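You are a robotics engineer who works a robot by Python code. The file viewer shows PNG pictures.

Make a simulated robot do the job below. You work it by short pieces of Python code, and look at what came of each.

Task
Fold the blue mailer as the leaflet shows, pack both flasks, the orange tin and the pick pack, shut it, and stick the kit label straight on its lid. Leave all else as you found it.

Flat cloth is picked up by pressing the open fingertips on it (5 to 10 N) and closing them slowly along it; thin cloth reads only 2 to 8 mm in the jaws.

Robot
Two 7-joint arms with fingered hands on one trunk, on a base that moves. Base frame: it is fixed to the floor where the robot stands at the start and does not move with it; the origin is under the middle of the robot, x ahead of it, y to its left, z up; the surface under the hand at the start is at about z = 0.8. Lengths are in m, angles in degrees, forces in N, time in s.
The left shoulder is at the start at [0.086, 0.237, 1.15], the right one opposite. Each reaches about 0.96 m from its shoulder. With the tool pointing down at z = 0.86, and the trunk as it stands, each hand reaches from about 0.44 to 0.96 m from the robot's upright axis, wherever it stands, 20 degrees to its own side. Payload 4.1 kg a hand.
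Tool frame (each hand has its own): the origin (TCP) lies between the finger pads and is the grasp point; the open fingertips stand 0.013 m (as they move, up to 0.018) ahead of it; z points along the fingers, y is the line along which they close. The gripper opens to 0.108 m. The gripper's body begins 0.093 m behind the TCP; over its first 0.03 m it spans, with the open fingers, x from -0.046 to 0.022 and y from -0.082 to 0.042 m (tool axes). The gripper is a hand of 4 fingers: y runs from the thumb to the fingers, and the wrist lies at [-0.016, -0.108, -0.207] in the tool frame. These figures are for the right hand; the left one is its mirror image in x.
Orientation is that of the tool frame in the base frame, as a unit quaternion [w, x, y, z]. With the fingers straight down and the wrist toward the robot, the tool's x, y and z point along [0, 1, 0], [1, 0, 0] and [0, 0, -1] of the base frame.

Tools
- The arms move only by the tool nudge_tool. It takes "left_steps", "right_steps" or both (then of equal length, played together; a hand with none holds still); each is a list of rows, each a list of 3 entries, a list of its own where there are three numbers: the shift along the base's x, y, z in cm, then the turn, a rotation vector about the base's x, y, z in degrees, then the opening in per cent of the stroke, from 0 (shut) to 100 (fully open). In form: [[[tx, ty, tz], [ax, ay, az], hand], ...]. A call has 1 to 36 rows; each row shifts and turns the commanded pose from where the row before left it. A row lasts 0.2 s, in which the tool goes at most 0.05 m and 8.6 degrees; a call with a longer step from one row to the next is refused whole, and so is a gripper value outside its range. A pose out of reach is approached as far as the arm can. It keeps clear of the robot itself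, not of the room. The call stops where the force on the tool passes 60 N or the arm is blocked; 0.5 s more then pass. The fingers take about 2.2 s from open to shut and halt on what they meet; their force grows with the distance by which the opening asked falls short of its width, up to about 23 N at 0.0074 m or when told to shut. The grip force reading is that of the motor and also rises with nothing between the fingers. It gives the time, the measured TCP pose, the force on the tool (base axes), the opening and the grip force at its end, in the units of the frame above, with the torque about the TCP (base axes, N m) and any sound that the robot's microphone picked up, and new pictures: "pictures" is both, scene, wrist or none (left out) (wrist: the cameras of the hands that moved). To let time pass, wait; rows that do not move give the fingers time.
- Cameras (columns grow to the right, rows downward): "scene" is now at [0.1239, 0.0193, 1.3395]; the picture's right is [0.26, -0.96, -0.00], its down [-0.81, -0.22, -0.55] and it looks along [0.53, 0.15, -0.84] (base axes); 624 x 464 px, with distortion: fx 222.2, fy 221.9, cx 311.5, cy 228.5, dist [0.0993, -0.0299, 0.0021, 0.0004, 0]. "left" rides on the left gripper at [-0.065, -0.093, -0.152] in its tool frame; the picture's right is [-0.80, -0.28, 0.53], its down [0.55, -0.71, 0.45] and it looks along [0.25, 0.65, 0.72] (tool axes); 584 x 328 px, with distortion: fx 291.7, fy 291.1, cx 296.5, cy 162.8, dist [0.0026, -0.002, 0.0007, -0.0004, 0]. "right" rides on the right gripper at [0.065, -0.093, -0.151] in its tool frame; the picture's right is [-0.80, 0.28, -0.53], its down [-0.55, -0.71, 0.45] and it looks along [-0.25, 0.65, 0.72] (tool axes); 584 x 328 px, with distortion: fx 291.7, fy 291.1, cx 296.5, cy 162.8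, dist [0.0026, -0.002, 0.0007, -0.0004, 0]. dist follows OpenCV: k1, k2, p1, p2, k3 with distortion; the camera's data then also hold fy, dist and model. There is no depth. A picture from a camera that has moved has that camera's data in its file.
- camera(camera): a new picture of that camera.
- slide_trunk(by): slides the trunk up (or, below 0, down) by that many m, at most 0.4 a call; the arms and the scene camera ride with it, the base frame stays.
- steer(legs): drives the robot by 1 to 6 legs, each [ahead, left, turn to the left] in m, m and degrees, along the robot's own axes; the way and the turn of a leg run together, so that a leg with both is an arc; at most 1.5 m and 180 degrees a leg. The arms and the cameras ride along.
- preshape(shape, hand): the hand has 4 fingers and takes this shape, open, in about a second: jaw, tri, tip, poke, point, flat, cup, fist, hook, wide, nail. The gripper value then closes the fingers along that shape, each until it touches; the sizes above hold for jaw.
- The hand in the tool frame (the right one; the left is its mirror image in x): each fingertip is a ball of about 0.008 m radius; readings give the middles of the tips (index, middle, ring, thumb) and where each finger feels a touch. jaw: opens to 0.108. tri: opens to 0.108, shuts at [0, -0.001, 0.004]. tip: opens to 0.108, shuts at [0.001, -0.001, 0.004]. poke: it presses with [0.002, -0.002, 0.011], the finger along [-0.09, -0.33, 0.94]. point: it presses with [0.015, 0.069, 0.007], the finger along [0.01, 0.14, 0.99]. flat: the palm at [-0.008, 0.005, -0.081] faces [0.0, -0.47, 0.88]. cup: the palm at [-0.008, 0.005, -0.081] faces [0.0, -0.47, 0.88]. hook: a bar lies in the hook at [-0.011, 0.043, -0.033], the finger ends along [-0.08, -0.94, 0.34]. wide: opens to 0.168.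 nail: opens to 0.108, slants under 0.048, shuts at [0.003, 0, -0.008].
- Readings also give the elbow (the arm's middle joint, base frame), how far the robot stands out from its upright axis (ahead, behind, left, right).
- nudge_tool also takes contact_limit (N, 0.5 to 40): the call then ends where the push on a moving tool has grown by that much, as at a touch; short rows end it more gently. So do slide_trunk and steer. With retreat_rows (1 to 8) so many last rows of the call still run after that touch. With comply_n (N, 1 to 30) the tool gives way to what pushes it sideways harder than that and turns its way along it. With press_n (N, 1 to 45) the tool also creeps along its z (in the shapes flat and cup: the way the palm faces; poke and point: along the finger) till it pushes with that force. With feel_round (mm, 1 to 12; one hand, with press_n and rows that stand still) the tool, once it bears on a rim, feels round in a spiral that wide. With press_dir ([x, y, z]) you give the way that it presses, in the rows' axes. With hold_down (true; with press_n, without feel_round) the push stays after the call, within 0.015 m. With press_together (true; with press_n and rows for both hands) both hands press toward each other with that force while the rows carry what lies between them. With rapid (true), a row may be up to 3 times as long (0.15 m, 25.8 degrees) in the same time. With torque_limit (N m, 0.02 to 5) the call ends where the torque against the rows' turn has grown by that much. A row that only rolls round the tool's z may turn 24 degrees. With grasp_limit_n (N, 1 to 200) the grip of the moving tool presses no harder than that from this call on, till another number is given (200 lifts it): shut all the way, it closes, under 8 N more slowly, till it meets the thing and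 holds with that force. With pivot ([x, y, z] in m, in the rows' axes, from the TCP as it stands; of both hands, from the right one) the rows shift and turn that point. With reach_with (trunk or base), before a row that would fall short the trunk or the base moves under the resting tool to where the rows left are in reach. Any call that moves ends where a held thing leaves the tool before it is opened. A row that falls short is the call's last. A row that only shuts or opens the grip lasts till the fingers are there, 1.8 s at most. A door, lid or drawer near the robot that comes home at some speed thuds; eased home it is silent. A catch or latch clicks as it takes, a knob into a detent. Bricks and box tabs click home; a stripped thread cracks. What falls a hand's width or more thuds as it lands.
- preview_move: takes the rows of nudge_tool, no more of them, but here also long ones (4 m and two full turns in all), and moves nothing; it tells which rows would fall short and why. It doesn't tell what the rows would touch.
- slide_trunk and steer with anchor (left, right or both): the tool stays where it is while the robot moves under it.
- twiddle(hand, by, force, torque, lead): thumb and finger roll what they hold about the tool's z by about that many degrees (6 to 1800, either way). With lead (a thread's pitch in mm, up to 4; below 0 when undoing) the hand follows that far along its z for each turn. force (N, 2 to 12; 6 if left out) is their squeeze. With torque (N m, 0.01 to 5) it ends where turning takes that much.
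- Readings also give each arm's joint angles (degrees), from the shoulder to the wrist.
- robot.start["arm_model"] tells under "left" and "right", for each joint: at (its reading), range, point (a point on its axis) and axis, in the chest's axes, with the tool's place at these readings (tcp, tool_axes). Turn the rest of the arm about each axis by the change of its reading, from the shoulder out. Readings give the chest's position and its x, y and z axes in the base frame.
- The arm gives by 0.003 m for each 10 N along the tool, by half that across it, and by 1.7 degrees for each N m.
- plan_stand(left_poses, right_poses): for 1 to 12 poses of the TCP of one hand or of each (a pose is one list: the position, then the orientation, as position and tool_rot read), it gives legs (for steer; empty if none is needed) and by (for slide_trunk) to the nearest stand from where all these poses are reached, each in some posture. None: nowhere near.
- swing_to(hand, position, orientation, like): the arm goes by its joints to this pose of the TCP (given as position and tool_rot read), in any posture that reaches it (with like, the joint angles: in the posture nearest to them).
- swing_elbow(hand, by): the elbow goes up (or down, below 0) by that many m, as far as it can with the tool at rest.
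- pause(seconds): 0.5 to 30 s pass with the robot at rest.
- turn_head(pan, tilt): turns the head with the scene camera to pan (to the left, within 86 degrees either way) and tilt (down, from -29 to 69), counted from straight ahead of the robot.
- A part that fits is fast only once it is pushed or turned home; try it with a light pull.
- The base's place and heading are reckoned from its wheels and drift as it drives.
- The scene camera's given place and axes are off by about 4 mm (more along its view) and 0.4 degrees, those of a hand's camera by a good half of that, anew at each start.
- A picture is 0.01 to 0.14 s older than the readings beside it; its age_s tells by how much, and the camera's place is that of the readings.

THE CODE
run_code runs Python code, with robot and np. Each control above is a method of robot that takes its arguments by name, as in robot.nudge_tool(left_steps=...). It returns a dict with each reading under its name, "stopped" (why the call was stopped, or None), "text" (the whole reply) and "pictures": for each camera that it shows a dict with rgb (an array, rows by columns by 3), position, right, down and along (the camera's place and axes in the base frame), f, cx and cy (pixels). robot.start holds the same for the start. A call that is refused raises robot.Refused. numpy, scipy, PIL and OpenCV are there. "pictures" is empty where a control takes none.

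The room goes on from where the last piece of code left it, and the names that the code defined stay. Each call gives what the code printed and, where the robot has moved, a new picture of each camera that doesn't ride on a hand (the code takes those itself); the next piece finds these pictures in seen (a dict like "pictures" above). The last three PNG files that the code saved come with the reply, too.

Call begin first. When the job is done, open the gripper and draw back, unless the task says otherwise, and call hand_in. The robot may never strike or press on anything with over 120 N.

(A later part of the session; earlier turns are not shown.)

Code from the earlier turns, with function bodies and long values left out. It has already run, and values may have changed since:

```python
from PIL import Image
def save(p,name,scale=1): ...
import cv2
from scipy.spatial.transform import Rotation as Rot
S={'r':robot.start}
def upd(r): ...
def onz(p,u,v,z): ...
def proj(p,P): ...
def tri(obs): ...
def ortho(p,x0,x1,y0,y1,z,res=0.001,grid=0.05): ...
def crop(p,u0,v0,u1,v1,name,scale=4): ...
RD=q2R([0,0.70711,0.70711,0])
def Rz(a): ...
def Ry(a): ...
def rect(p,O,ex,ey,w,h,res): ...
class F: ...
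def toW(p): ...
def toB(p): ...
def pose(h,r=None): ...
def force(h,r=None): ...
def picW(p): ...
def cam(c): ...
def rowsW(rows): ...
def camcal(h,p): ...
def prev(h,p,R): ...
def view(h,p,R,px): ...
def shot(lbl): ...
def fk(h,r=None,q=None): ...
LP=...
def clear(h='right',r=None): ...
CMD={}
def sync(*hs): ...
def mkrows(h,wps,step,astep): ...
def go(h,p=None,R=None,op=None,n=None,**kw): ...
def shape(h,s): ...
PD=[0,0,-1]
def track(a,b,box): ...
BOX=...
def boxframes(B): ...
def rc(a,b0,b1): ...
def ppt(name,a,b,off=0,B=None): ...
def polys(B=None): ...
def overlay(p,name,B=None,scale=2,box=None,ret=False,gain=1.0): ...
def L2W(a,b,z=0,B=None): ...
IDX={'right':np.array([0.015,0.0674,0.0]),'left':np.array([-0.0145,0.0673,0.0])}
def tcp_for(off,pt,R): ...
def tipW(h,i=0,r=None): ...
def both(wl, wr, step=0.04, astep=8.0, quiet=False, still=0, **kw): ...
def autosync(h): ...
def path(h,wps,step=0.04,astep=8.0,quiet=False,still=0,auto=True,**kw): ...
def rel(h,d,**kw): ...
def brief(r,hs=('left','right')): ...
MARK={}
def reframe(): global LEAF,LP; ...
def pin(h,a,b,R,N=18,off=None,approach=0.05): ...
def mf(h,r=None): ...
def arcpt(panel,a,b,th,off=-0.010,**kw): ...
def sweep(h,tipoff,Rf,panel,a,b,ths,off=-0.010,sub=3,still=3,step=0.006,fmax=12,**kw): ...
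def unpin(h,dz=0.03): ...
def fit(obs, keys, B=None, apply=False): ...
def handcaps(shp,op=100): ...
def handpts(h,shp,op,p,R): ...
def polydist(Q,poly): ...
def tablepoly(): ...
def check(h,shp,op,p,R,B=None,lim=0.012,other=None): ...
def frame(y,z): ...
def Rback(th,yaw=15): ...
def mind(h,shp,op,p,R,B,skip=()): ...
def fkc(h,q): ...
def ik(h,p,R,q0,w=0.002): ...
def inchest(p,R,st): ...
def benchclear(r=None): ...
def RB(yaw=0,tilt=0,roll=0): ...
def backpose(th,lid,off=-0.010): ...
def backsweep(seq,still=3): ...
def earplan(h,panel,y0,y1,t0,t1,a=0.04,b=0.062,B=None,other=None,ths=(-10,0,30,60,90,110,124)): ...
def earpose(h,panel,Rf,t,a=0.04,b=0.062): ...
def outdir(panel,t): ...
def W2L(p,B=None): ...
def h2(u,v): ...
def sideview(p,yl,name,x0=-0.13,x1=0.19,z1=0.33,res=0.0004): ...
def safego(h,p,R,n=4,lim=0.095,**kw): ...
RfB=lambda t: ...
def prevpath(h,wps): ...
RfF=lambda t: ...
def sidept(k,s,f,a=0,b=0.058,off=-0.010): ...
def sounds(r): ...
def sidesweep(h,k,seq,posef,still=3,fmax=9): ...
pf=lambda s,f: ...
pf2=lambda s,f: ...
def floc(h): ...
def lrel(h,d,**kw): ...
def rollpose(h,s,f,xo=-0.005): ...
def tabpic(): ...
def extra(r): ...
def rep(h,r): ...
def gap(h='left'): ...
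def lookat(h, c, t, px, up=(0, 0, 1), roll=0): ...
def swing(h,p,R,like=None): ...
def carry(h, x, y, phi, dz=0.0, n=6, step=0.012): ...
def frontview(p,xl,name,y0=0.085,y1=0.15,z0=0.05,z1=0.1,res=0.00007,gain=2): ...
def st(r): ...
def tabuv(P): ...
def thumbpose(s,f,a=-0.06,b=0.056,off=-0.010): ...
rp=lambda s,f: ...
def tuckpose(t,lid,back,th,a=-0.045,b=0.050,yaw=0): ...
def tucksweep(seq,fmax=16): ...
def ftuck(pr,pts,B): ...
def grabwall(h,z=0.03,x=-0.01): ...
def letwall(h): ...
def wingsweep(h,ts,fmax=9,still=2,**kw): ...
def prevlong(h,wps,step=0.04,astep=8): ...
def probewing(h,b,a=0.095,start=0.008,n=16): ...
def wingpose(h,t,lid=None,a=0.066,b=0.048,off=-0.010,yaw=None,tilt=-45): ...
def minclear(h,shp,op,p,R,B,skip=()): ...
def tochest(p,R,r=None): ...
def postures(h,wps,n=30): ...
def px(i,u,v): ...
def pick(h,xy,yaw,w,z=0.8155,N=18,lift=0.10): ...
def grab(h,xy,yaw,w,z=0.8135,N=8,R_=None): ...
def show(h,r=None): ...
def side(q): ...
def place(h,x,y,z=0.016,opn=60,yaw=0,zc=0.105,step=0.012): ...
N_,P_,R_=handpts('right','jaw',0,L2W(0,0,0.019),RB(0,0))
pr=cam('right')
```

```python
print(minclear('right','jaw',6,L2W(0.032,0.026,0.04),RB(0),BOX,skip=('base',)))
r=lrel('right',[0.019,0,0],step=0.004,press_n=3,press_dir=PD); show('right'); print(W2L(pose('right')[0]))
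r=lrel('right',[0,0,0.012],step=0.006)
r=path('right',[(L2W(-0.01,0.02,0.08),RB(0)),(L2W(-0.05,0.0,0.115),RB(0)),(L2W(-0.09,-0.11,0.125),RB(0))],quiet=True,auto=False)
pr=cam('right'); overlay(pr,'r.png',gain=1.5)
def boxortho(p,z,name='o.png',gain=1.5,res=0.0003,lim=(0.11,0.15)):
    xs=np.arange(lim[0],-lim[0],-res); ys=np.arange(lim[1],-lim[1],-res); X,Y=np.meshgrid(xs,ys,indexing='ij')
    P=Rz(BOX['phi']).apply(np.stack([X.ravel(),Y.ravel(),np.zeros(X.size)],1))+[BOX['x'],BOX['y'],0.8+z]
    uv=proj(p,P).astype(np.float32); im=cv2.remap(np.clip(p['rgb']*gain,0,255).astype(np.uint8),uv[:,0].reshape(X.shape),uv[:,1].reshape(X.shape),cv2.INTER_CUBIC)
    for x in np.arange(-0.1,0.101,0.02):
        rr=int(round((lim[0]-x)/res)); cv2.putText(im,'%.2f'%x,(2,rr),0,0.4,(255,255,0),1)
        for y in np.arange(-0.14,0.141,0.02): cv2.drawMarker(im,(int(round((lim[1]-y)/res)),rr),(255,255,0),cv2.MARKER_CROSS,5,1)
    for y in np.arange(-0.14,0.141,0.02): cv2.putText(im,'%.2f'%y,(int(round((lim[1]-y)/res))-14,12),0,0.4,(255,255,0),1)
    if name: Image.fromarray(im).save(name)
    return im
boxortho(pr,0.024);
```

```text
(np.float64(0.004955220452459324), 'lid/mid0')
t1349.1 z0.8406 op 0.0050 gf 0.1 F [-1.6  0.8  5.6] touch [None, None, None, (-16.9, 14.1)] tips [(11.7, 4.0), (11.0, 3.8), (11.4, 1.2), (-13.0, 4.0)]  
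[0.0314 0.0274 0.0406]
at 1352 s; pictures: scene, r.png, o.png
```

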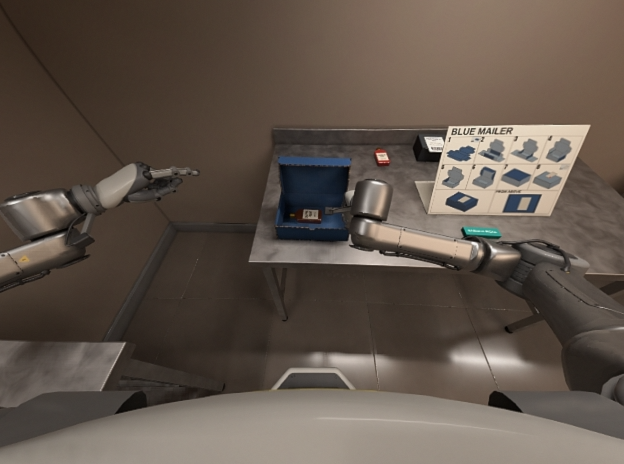

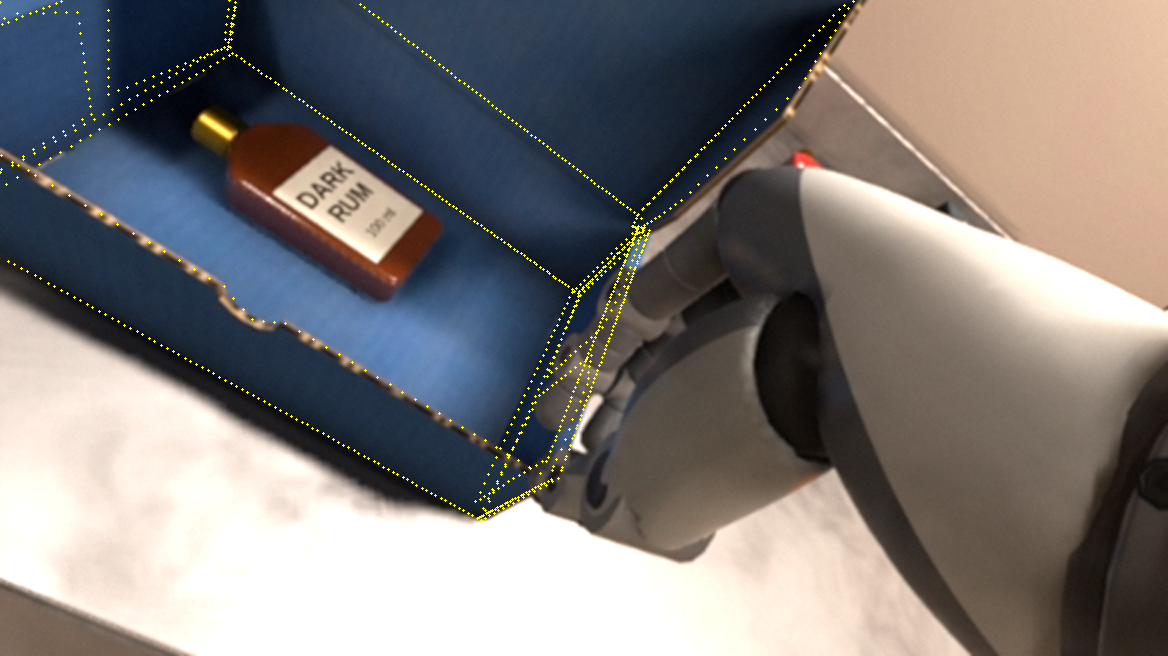

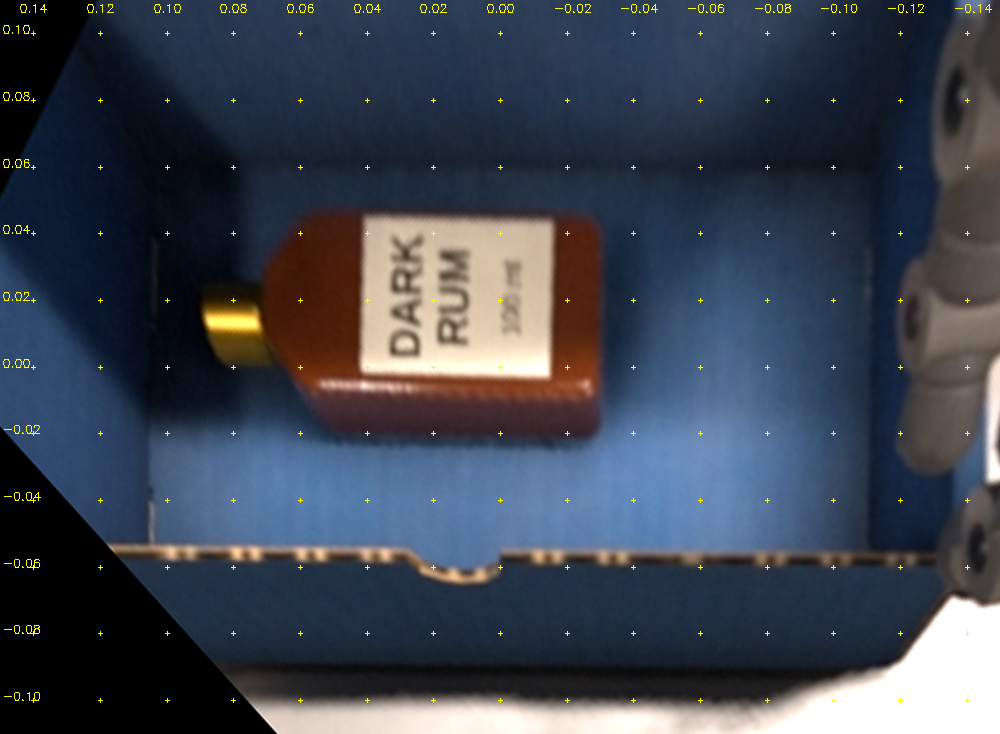

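```python
res=[]
for yaw in (60,70,80,90):
  for roll in (0,-10,-20):
    for tilt in (0,10):
        R_=RB(yaw,tilt,roll)
        m=min(minclear('right','point',100,tcp_for(IDX['right'],L2W(a,0.018,z),R_),R_,BOX,skip=('base',)) for a,z in ((-0.024,0.06),(-0.024,0.017),(0.014,0.017)))
        res.append((round(m[0],3),m[1],yaw,tilt,roll))
res.sort(reverse=True); print(res[:8])
R_=RB(75,0,-10)
N_,P_,Rr_=handpts('right','point',100,tcp_for(IDX['right'],L2W(0.014,0.018,0.017),R_),R_)
print([(n,np.round(W2L(p),3).tolist()) for n,p,rr in zip(N_,P_,Rr_) if W2L(p)[2]-rr<0.034])
print(prevlong('right',[(tcp_for(IDX['right'],L2W(-0.06,0.0,0.13),R_),R_),(tcp_for(IDX['right'],L2W(-0.024,0.018,0.10),R_),R_),(tcp_for(IDX['right'],L2W(-0.024,0.018,0.017),R_),R_),(tcp_for(IDX['right'],L2W(0.014,0.018,0.017),R_),R_)]))
```

```text
[(np.float64(0.013), 'front/thumb0', 80, 10, -20), (np.float64(0.011), 'front/thumb0', 70, 10, -10), (np.float64(0.01), 'wR/neck', 80, 0, -20), (np.float64(0.009), 'wR/neck', 70, 0, -10), (np.float64(0.007), 'wR/wrist', 90, 10, -20), (np.float64(0.005), 'front/thumb0', 60, 0, 0), (np.float64(0.001), 'wR/wrist', 60, 10, 0), (np.float64(-0.0), 'front/thumb0', 70, 10, -20)]
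[(np.str_('index1'), [0.01, 0.015, 0.039]), (np.str_('index1'), [0.011, 0.017, 0.032]), (np.str_('index2'), [0.011, 0.017, 0.032]), (np.str_('index2'), [0.013, 0.017, 0.024]), (np.str_('index2'), [0.014, 0.018, 0.017])]
every row is in reach
at 1352 s; pictures: scene
```

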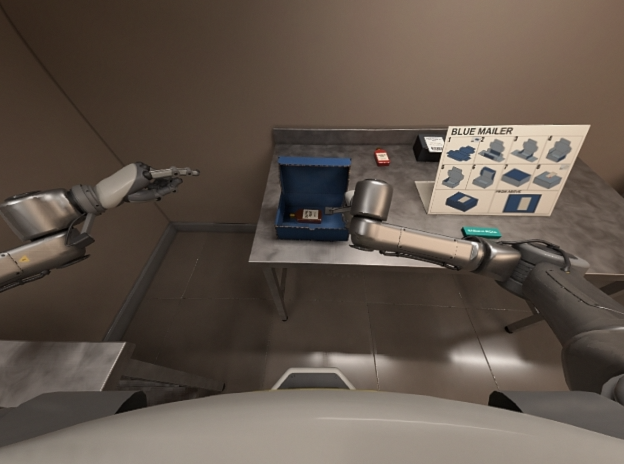

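```python
go('right',L2W(-0.10,-0.10,0.15),RB(30,0),quiet=True); shape('right','point')
RQ=RB(70,10,-10); T=lambda a,b,z: (tcp_for(IDX['right'],L2W(a,b,z),RQ),RQ)
r=path('right',[T(-0.06,0.0,0.14),T(-0.024,0.019,0.10),T(-0.024,0.019,0.04)],quiet=True,step=0.025); print(r['right_joint angles'])
r=go('right',*T(-0.024,0.019,0.018),quiet=True,step=0.005,contact_limit=2); print(W2L(tipW('right')),r['stopped'])
if not r['stopped']:
    r=go('right',*T(0.013,0.019,0.018),quiet=True,step=0.004,auto=False); print(W2L(tipW('right')),np.round(floc('right'),1),r.get('right_touch'))
r=path('right',[T(-0.01,0.019,0.02),T(-0.02,0.019,0.11),T(-0.06,-0.03,0.14)],quiet=True,step=0.025,auto=False)
r=go('right',L2W(-0.11,-0.13,0.135),RB(0),quiet=True); shape('right','jaw')
pr=cam('right'); overlay(pr,'r.png',gain=1.5); boxortho(pr,0.027);
```

```text
[54.5, 39.1, -72.3, 103.1, 49.5, -53.5, 8.5]
[-0.026   0.0163  0.0152] None
[0.0134 0.016  0.0172] [-0.7  0.1 -0.2] None
at 1367 s; pictures: scene, r.png, o.png
```

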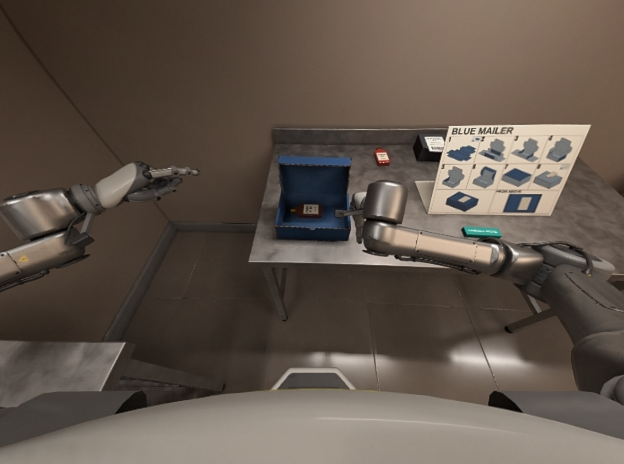

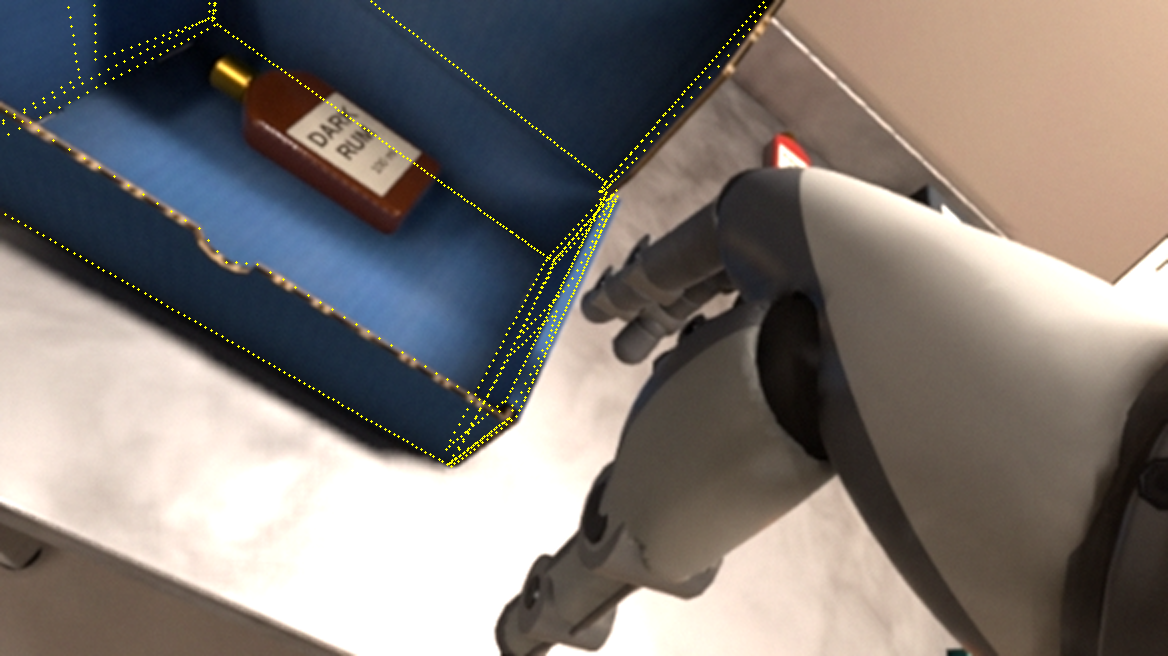

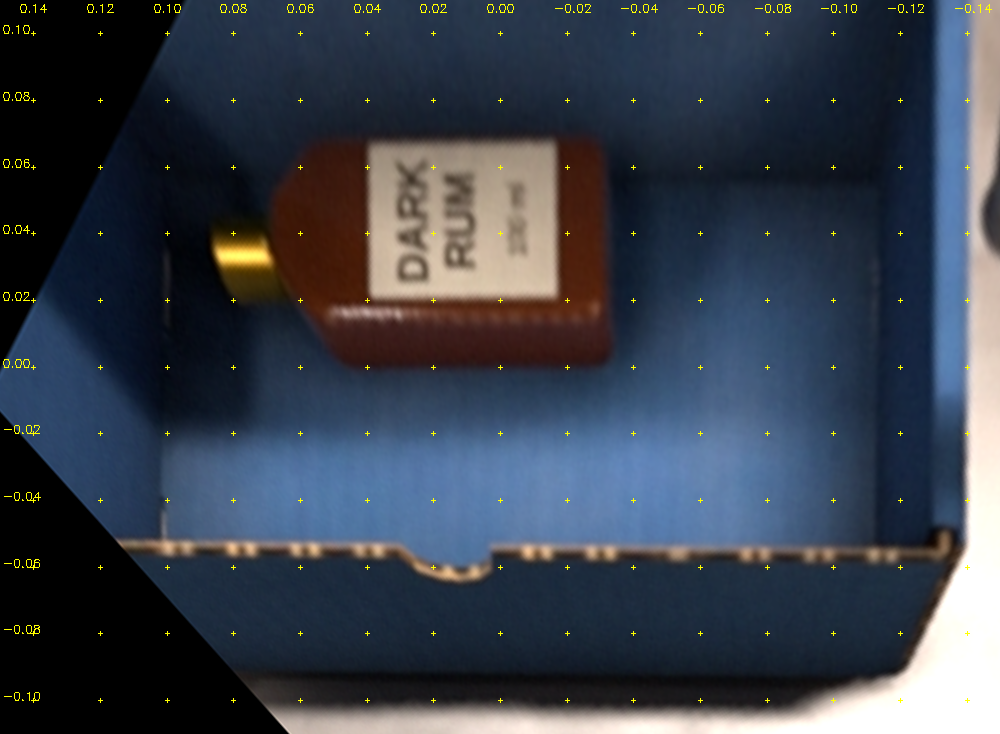

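```python
r=path('right',[(L2W(-0.08,-0.02,0.125),RB(0),0),(L2W(-0.02,0.024,0.10),RB(0),0),(L2W(-0.014,0.024,0.04),RB(0),0)],quiet=True,step=0.02,still=3)
r=go('right',L2W(-0.014,0.024,0.0185),quiet=True,step=0.005,contact_limit=2); print(W2L(pose('right')[0]),r['stopped'])
r=go('right',L2W(0.006,0.024,0.0185),quiet=True,step=0.002,contact_limit=1.6,auto=False); print(W2L(pose('right')[0]),np.round(floc('right'),1),r.get('right_touch'),bool(r['stopped']))
r=path('right',[(L2W(-0.012,0.024,0.021),RB(0)),(L2W(-0.02,0.024,0.10),RB(0)),(L2W(-0.11,-0.13,0.135),RB(0))],quiet=True,step=0.025,auto=False)
pr=cam('right'); boxortho(pr,0.027)
p=cam('scene'); crop(p,340,110,500,230,'c.png',6)
print(S['r']['robot x, y, heading'], [ (k,S['r'][k]) for k in S['r'] if 'stand' in k or 'chest p' in k])
```

```text
[-0.0138  0.0205  0.0181] None
[-0.0024  0.0218  0.0175] [-0.7 -0.6  0.3] [None, [-0.0084, 0.0317, -0.0098], None, None] True
[-0.3758, 0.095, 23.4] [('stands out', [0.593, 0.289, 0.692, 0.52]), ('chest position', [-0.3763, 0.0983, 1.2622])]
at 1378 s; pictures: scene, o.png, c.png
```

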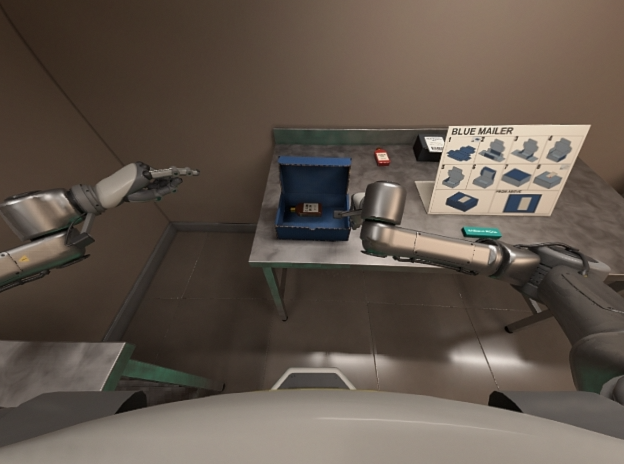

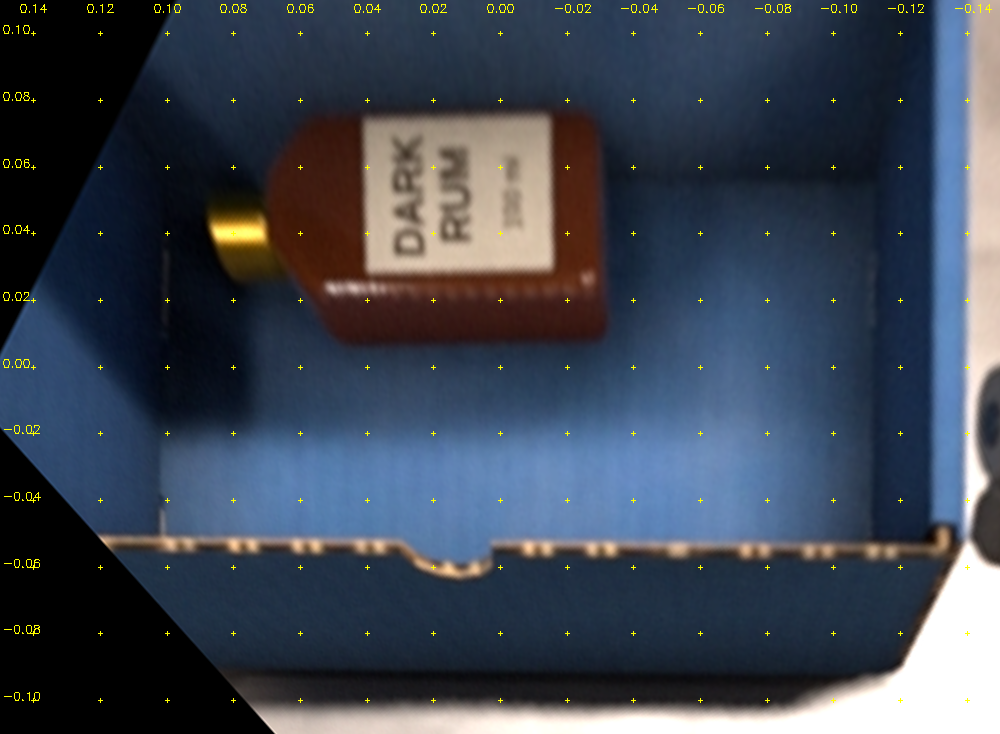

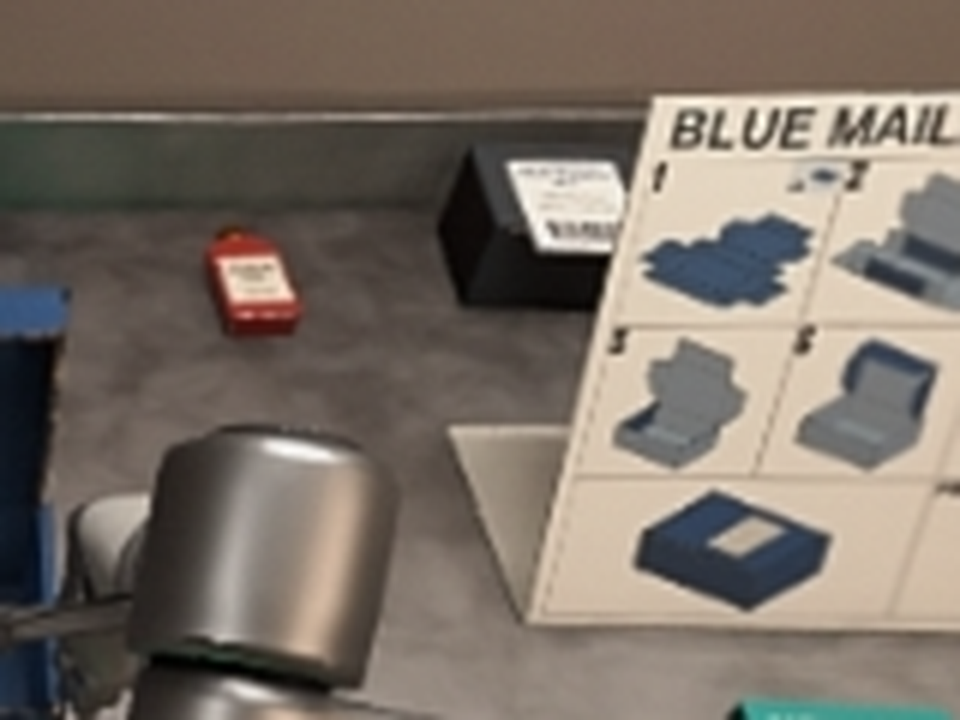

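```python
print('start origin in W',toW([0,0,0]), 'tabuv',tabuv(toW([0,0,0])),'now',tabuv([0,0,0]))
print(robot.start['text'][:1500])
p_,R_=lookat('left',[0.42,0.42,1.0],[0.15,0.0,0.75],(400,160))
print(p_,np.round((R_*RD.inv()).as_rotvec(degrees=True)),prevlong('left',[(p_,R_)]))
```

```text
start origin in W [ 0.3073 -0.2365  0.    ] tabuv [-0.1775  0.4507] now [-0.489   0.2198]
time: 0.0
left_position: [0.6005, 0.3072, 1.0576]
left_tool_rot: [-0.002, 0.707, 0.707, -0.001]
left_contact_force: [0.9, 0.3, -0.7]
left_torque: [0.02, 0.0, -0.02]
left_opening: 0.1076
left_grip_force: 0.1
left_shape: jaw
left_fingertips: [[-0.0094, 0.0616, 0.004], [0.0098, 0.0616, 0.0044], [0.0282, 0.0618, 0.0], [0.0071, -0.0607, 0.0024]]
left_joint angles: [46.9, 60.8, -18.4, 127.9, 59.2, -103.1, 54.7]
left_elbow: [0.3136, 0.5317, 1.0616]
right_position: [0.5417, -0.1484, 1.0668]
right_tool_rot: [0.0, 0.707, 0.707, 0.0]
right_contact_force: [0.1, -0.5, -0.1]
right_torque: [0.0, -0.02, -0.02]
right_opening: 0.1076
right_grip_force: 0.0
right_shape: jaw
right_fingertips: [[0.0097, 0.0619, 0.0041], [-0.0109, 0.0624, 0.0033], [-0.0277, 0.0621, 0.0004], [-0.0063, -0.0617, 0.002]]
right_joint angles: [78.2, 61.5, -45.3, 119.2, -110.7, 97.7, -111.4]
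right_elbow: [0.3782, -0.4841, 1.1982]
trunk travel left (down, up): [-0.65, 0.29]
robot x, y, heading: [0.0009, -0.0014, -0.1]
stands out: [0.683, 0.289, 0.616, 0.561]
chest position: [0.0044, 0.0003, 1.143]
chest axes: [[1.0, 0.0, -0.004], [0.0, 1.0, -0.0004], [0.004, 0.0004, 1.0]]
head pan, tilt: [15.3, 56.6]
[0.3949 0.2477 0.9221] [ -32.  -21. -118.] every row is in reach
at 1378 s; pictures: scene
```

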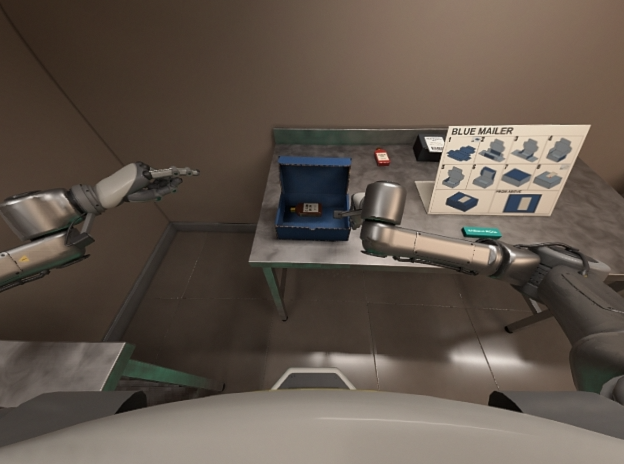

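```python
shape('left','jaw')
p_,R_=lookat('left',[0.36,0.50,1.08],[0.12,0.0,0.8],(420,150)); print(p_,prevlong('left',[(p_,R_)]))
ok=safego('left',p_,R_,n=4,lim=0.12)
q=cam('left'); im=cv2.resize(q['rgb'],None,fx=2,fy=2)
for x in (0.10,0.15,0.20,0.25):
    for z in np.arange(0.5,1.0,0.02):
        u,v=(proj(q,[x,0,z])[0]+0.5)*2-0.5; cv2.circle(im,(int(u),int(v)),2 if abs(z-0.8)>0.005 else 5,(255,255,0),-1)
Image.fromarray(im).save('l.png')
```

```text
[0.3679 0.3234 1.0083] every row is in reach
clear 0.295 [21.4, 88.6, -51.8, 103.3, -25.2, 77.5, 55.5]
at 1383 s; pictures: scene, l.png
```

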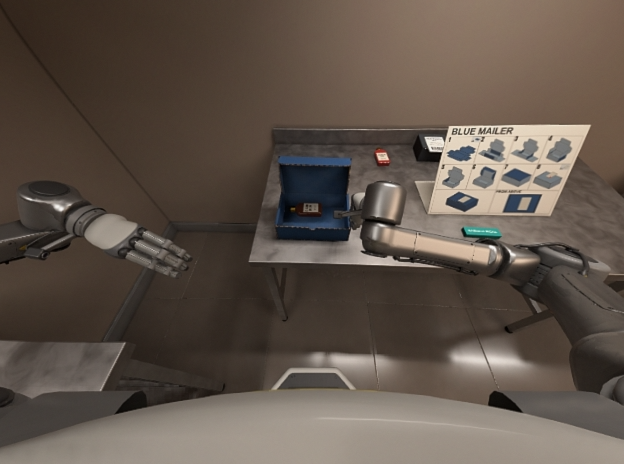

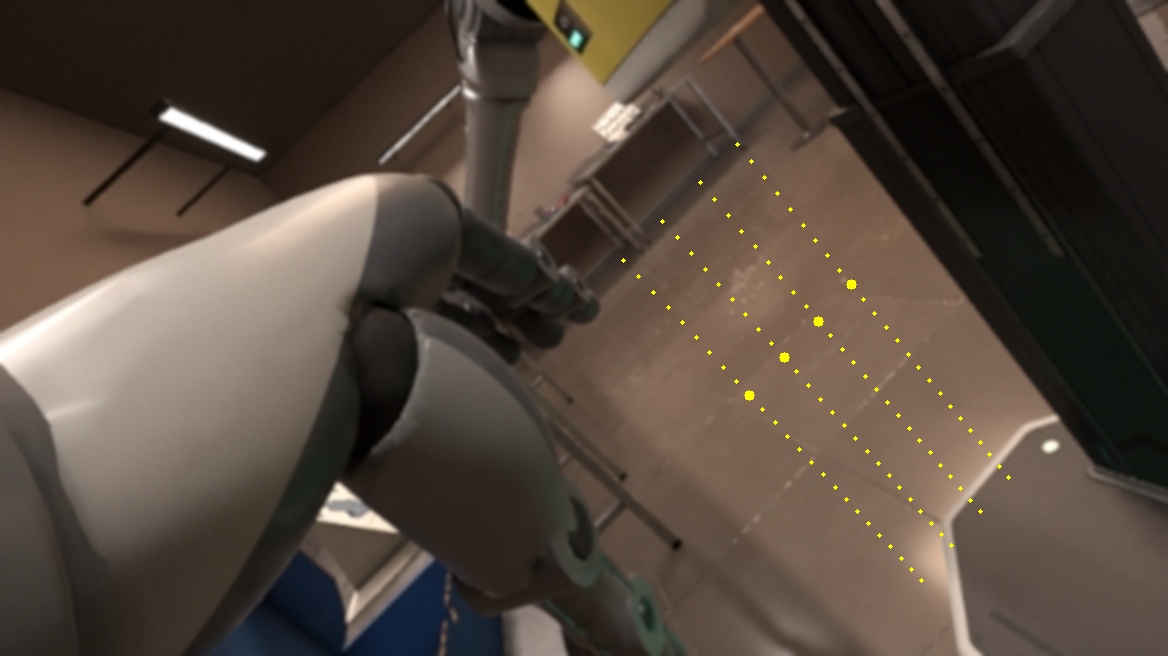

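```python
safego('left',[0.52,0.27,1.22],Rz(-65)*Ry(-10)*RD,n=4,lim=0.12)
safego('right',[0.50,-0.35,1.0],Rz(-10)*RD,n=2)
print(prevlong('right',[([0.30,-0.55,1.02],Rz(-50)*RD)]))
safego('right',[0.30,-0.55,1.02],Rz(-50)*RD,n=3)
print(np.round(fk('left'),2).tolist()); print(np.round(fk('right'),2).tolist())
```

```text
clear 0.507 [62.6, 93.0, -52.1, 107.1, -48.4, 55.8, 138.0]
clear 0.302 [20.1, 80.4, -36.4, 142.6, 35.0, -76.9, 78.6]
right hand would fall short: row 2, 3, 4, 5, 6, 7, 8 (row 2: joint 4, 6 at its end (1 is at the shoulder); short by 0.009 m and 1.0 degrees; another posture of the arm reaches the last pose; with reach_with the robot looks for a place from which the rows are in reach)
t=1393.2 stopped=None
 right p=[ 0.4559 -0.3942  1.0016] rv=[ -0.2   0.  -18.8] F=[ 0.7  0.1 -0.3] T=[-0.01  0.01 -0.02] op=0.0002 gf=7.8 leaf=0.33
  right hand out of reach, approached as far as the arm can: row 3 (row 3: joint 4, 6 at its end (1 is at the shoulder); short by 0.033 m and 4.0 degrees)
halt 0.3333333333333333 0.3277866657323933
[[0.07, 0.17, 1.26], [0.09, 0.24, 1.27], [0.11, 0.35, 1.29], [0.2, 0.6, 1.35], [0.31, 0.57, 1.36], [0.47, 0.41, 1.41], [0.49, 0.37, 1.37], [0.52, 0.27, 1.22]]
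[[0.07, -0.16, 1.26], [0.07, -0.24, 1.26], [0.08, -0.3, 1.16], [0.15, -0.43, 0.94], [0.23, -0.4, 1.01], [0.35, -0.37, 1.21], [0.38, -0.39, 1.17], [0.45, -0.39, 1.0]]
at 1393 s; pictures: scene
```

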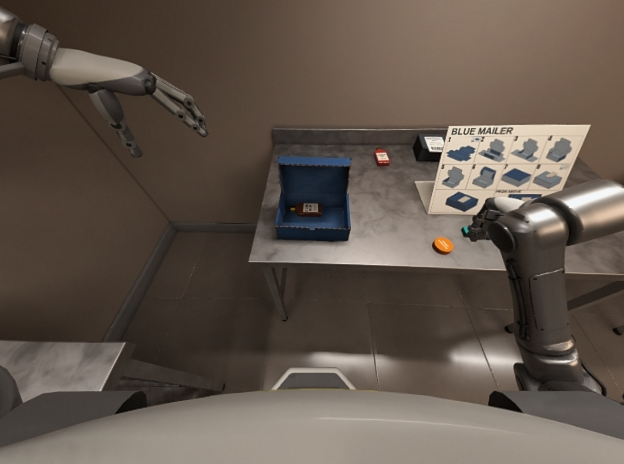

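```python
sync('right')
wps=[([0.48,-0.52,1.0],Rz(-18)*RD),([0.42,-0.65,1.0],Rz(-30)*RD),([0.30,-0.72,1.0],Rz(-45)*RD)]
t=prevlong('right',wps); print(t)
if 'every' in t:
    r=path('right',wps,quiet=True); print(r['right_joint angles']); print(np.round(fk('right'),2).tolist())
def after(P,leg): return np.array([Rz(leg[2]).apply(p)+[leg[0],leg[1],0] for p in P])
print(np.round(after(fk('right'),[0.29,-0.235,-23]),2).tolist()); print(np.round(after(fk('left'),[0.29,-0.235,-23]),2).tolist())
```

```text
every row is in reach
[-16.7, 41.5, 48.3, 121.4, 36.6, -95.2, 23.8]
[[0.07, -0.17, 1.26], [0.06, -0.24, 1.26], [0.03, -0.31, 1.18], [-0.02, -0.51, 1.0], [0.07, -0.56, 1.05], [0.21, -0.66, 1.21], [0.23, -0.68, 1.17], [0.3, -0.72, 1.0]]
[[0.29, -0.41, 1.26], [0.25, -0.48, 1.26], [0.19, -0.54, 1.18], [0.07, -0.7, 1.0], [0.13, -0.77, 1.05], [0.22, -0.92, 1.21], [0.24, -0.95, 1.17], [0.28, -1.02, 1.0]]
[[0.42, -0.11, 1.26], [0.46, -0.05, 1.27], [0.53, 0.04, 1.3], [0.71, 0.23, 1.35], [0.79, 0.17, 1.36], [0.88, -0.05, 1.41], [0.88, -0.09, 1.37], [0.87, -0.19, 1.22]]
at 1396 s; pictures: scene
```

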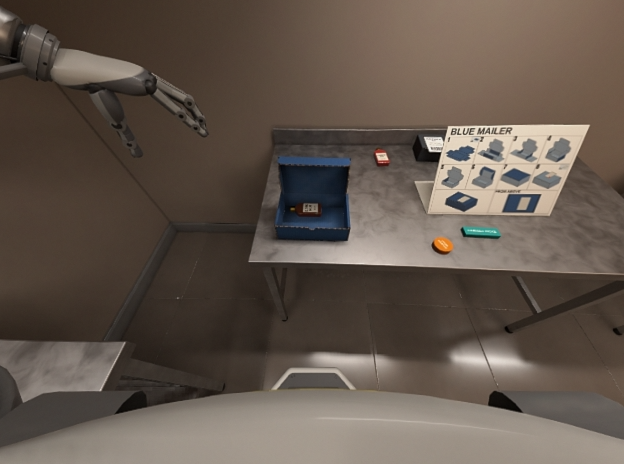

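```python
HOME=list(S['r']['robot x, y, heading'])
r=upd(robot.steer(legs=[[0,-0.112,0],[0,0,-23],[0.315,0,0]])); print(r['stopped'], r['robot x, y, heading']); reframe(); print(clear(),benchclear())
p=cam('scene'); overlay(p,'s.png')
q=cam('left'); save(q,'l.png',2)
```

```text
None [-0.0097, -0.0114, -0.5]
box [0.2348 0.3712 0.    ] 21.662399999999998 {'corner': array([-0.0019,  0.4957,  0.8   ]), 'backleft': array([0.6369, 0.7651, 0.8   ]), 'frontright': array([ 0.274, -0.171,  0.8  ]), 'bench': array([-0.3469,  0.6665,  0.8   ]), 'rum': array([0.2446, 0.0461, 0.82  ]), 'tin': array([ 0.3207, -0.074 ,  0.82  ]), 'picks': array([ 0.4325, -0.1886,  0.82  ]), 'punch': array([0.7446, 0.2331, 0.82  ])}
0.4863097765200425 0.7378561704427591
at 1401 s; pictures: scene, s.png, l.png
```

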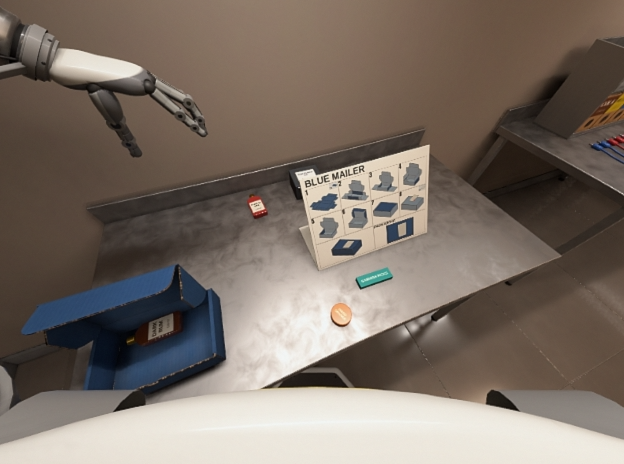

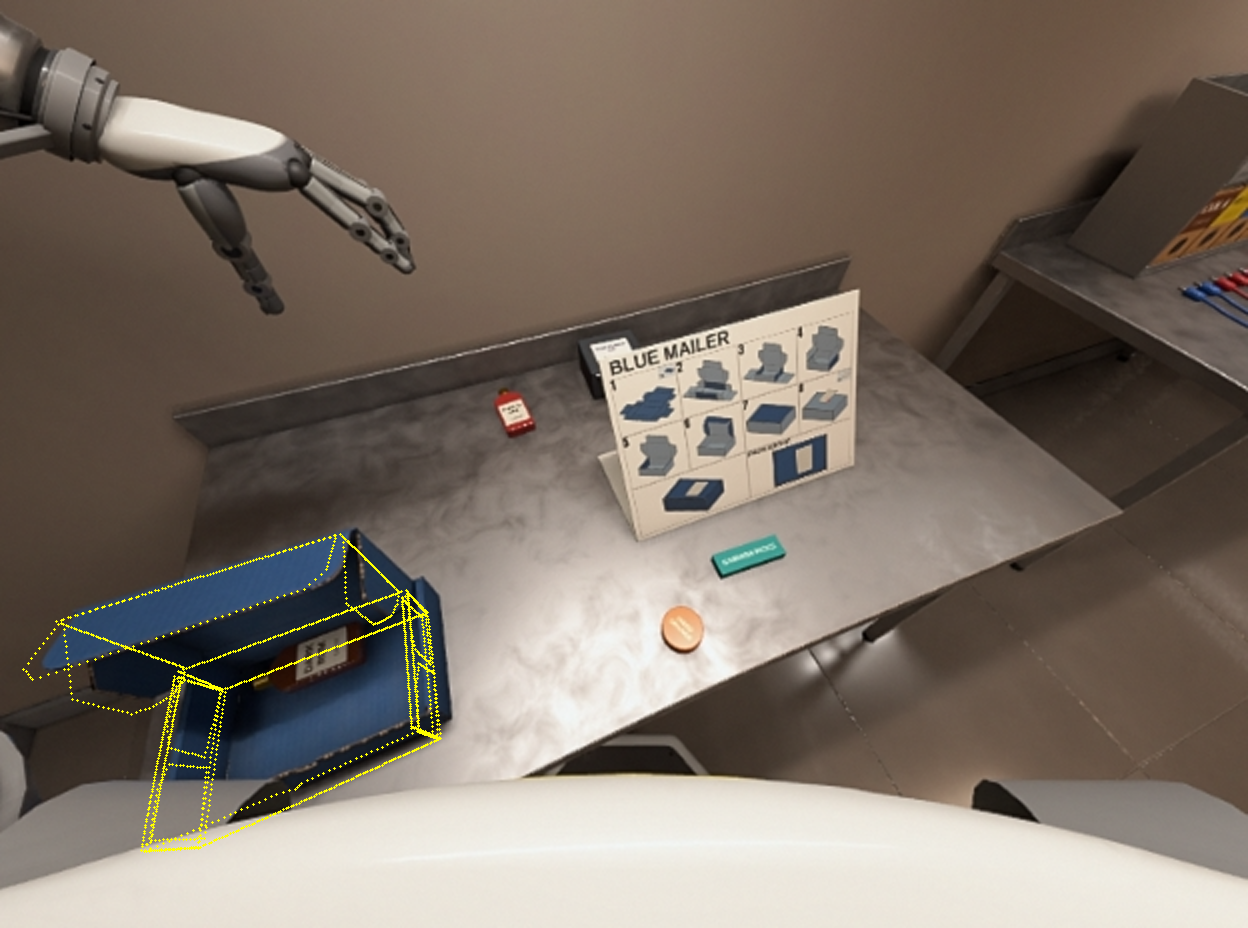

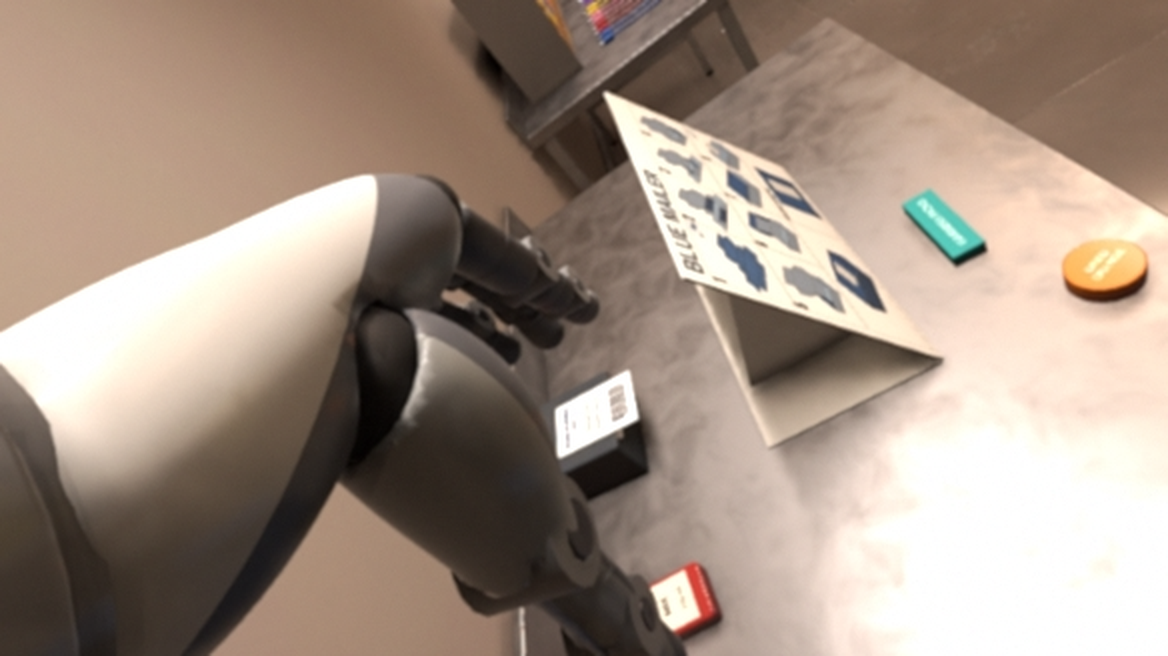

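```python
def tabyaw():
    e1=(MARK['backleft']-MARK['corner'])[:2]; return np.degrees(np.arctan2(e1[1],e1[0]))
def armclear(h,q=None):
    P=fk(h,q=q); Q=np.vstack([np.linspace(P[i],P[i+1],8) for i in range(2,6)])
    BP=np.vstack([np.linspace(Pp[i],Pp[(i+1)%len(Pp)],6) for Pp in polys(BOX).values() for i in range(len(Pp))])
    wall=0.70-max(tabuv(p)[0] for p in Q)
    return dict(box=round(float(np.linalg.norm(Q[:,None]-BP[None],axis=2).min()),3),leaf=round(float(np.linalg.norm(Q[:,None]-LP[None],axis=2).min()),3),wall=round(float(wall),3),low=round(float(Q[:,2].min()-0.8),3))
def stepgo(h,p,R,n=4,lim=0.085,**kw):
    autosync(h); p0,R0=CMD[h]; rv=(R*R0.inv()).as_rotvec()
    t=prevlong(h,[(p,R)])
    if 'every' not in t: print(t); return False
    for s in np.linspace(0,1,n+1)[1:]:
        r=go(h,p0+(np.array(p)-p0)*s,Rot.from_rotvec(rv*s)*R0,quiet=True,auto=False,**kw); c=armclear(h)
        if min(c['box'],c['leaf'],c['wall'])<lim or r['stopped'] or 'out of reach' in r['text']: print('halt',s,c); return False
    print(c,r[h+'_joint angles']); return True
TY=tabyaw(); print(TY)
ok=stepgo('left',[0.68,0.30,1.02],Rz(TY-90)*RD)
q1=cam('left'); save(q1,'l.png',2)
if ok: ok=stepgo('left',[0.76,0.29,0.93],Rz(TY-90)*RD,n=3)
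q2=cam('left'); save(q2,'l2.png',2)
```

```text
22.862852698877433
{'box': 0.194, 'leaf': 0.365, 'wall': 0.132, 'low': 0.385} [61.9, 64.6, -63.9, 68.8, -59.9, 61.5, 118.3]
halt 1.0 {'box': 0.16, 'leaf': 0.36, 'wall': 0.063, 'low': 0.296}
at 1409 s; pictures: scene, l.png, l2.png
```

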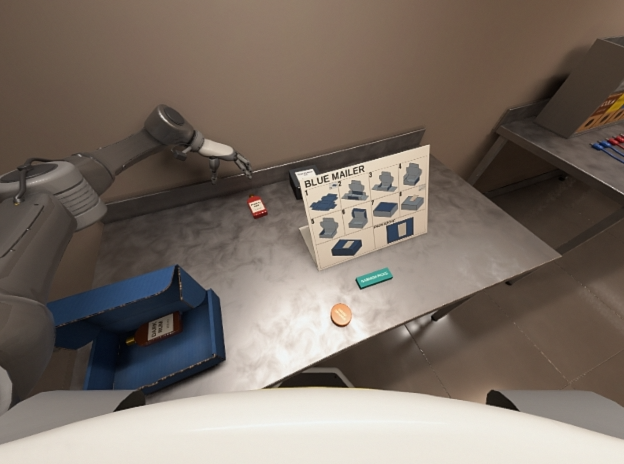

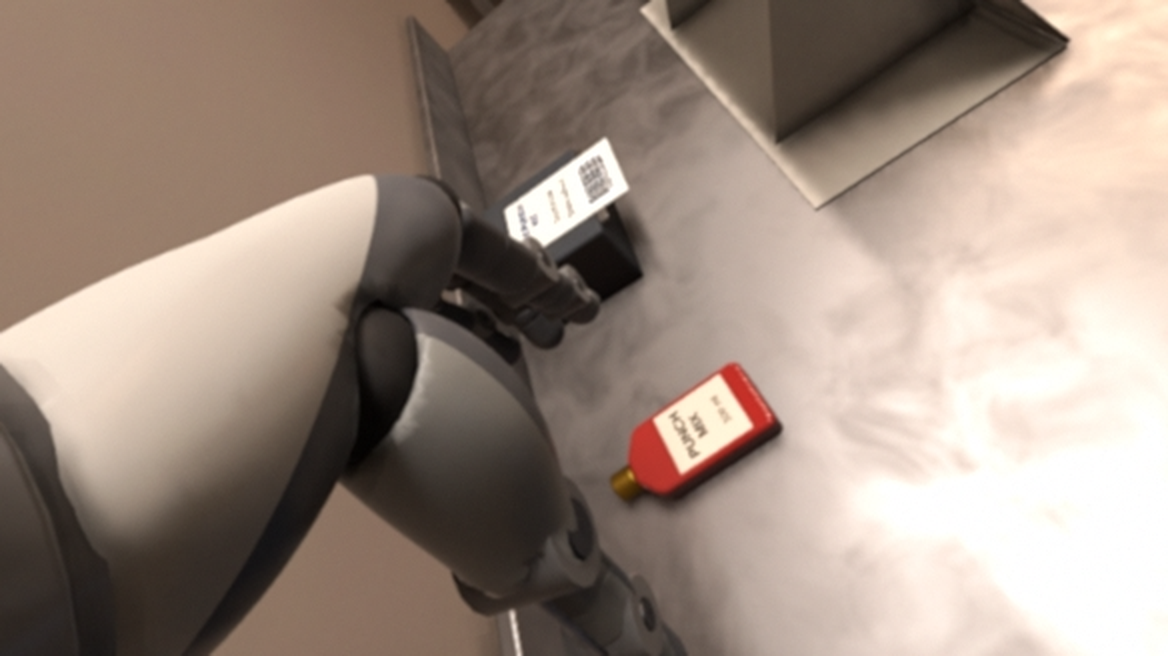

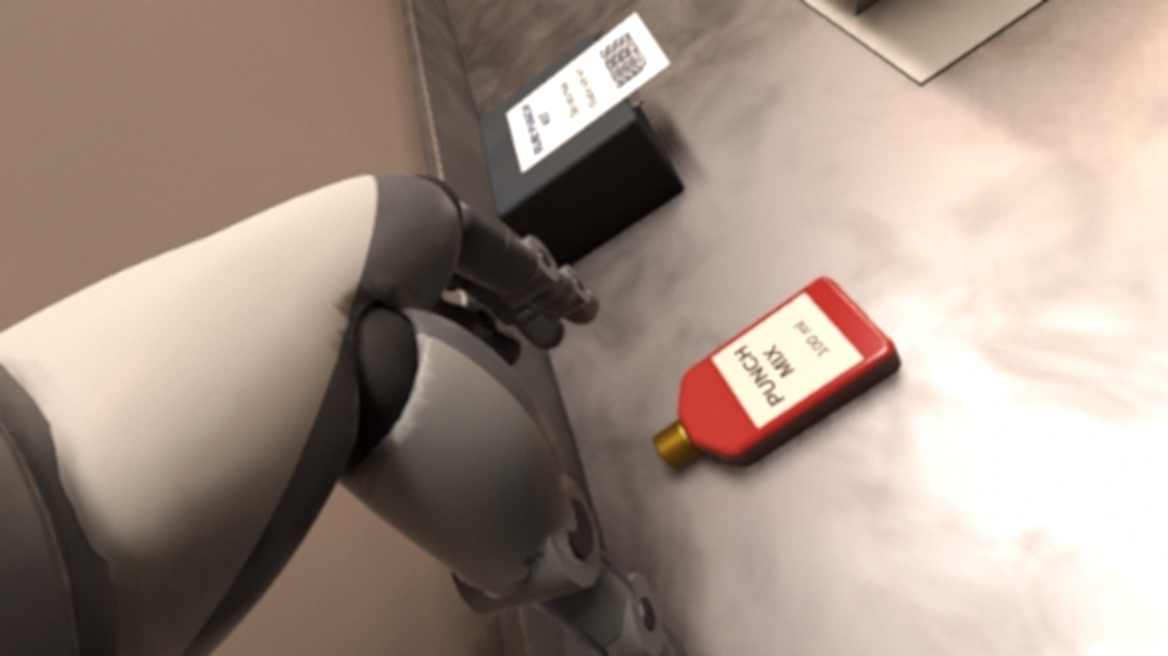

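```python
h_=lambda q,u,v:(q,(u+0.5)/2-0.5,(v+0.5)/2-0.5)
def T2(a,b,name):
    X,e=tri([h_(q1,*a),h_(q2,*b)]); print(name,X,e,'uv',np.round(tabuv(X),4)); return X
A1=T2((720,374),(806,293),'plabel bottom R'); A2=T2((754,427),(863,358),'plabel bottom L'); A3=T2((682,476),(758,428),'plabel top L'); A4=T2((652,419),(712,356),'plabel top R')
L1=T2((607,138),(637,13),'label front R'); L2=T2((630,189),(670,63),'label front L'); L3=T2((504,211),(506,114),'label back R')
L4=onz(*h_(q2,522,173),L3[2]); print('back L',L4,tabuv(L4))
D1=T2((643,275),(684,187),'disp bottom front L'); D2=T2((603,229),(634,114),'disp top front L')
T2((816,207),(922,83),'leaf base corner')
print('backsplash',tabuv(onz(*h_(q2,590,520),0.8)),tabuv(onz(*h_(q2,470,90),0.8)))
a=ortho(q2,0.66,0.84,0.15,0.31,0.824,res=0.0003,grid=0.02); b=ortho(q2,0.74,0.92,-0.06,0.12,L2[2],res=0.0003,grid=0.02)
Image.fromarray(np.hstack([a[:590],b[:590]])).save('o.png')
```

```text
plabel bottom R [0.7136 0.1808 0.8178] [0.0002, 0.0002] uv [0.5369 0.5682]
plabel bottom L [0.6938 0.2221 0.8168] [0.0, 0.0] uv [0.5348 0.5224]
plabel top L [0.7447 0.2484 0.8177] [0.0004, 0.0004] uv [0.5918 0.518 ]
plabel top R [0.763  0.2082 0.8243] [0.0002, 0.0002] uv [0.5931 0.5622]
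label front R [ 0.7834 -0.0412  0.8711] [0.0002, 0.0002] uv [0.515  0.7998]
label front L [0.7595 0.03   0.871 ] [0.0007, 0.0007] uv [0.5207 0.7249]
label back R [ 0.8919 -0.0015  0.8733] [0.0002, 0.0002] uv [0.6304 0.8054]
back L [0.8674 0.0704 0.8733] [0.6358 0.7296]
disp bottom front L [0.7835 0.0626 0.8016] [0.0002, 0.0002] uv [0.5554 0.7043]
disp top front L [0.7836 0.0615 0.871 ] [0.0011, 0.0011] uv [0.5551 0.7053]
leaf base corner [0.6348 0.0454 0.7968] [0.0007, 0.0007] uv [0.4117 0.6623]
backsplash [0.6998 0.5299] [0.6847 1.048 ]
at 1409 s; pictures: o.png
```

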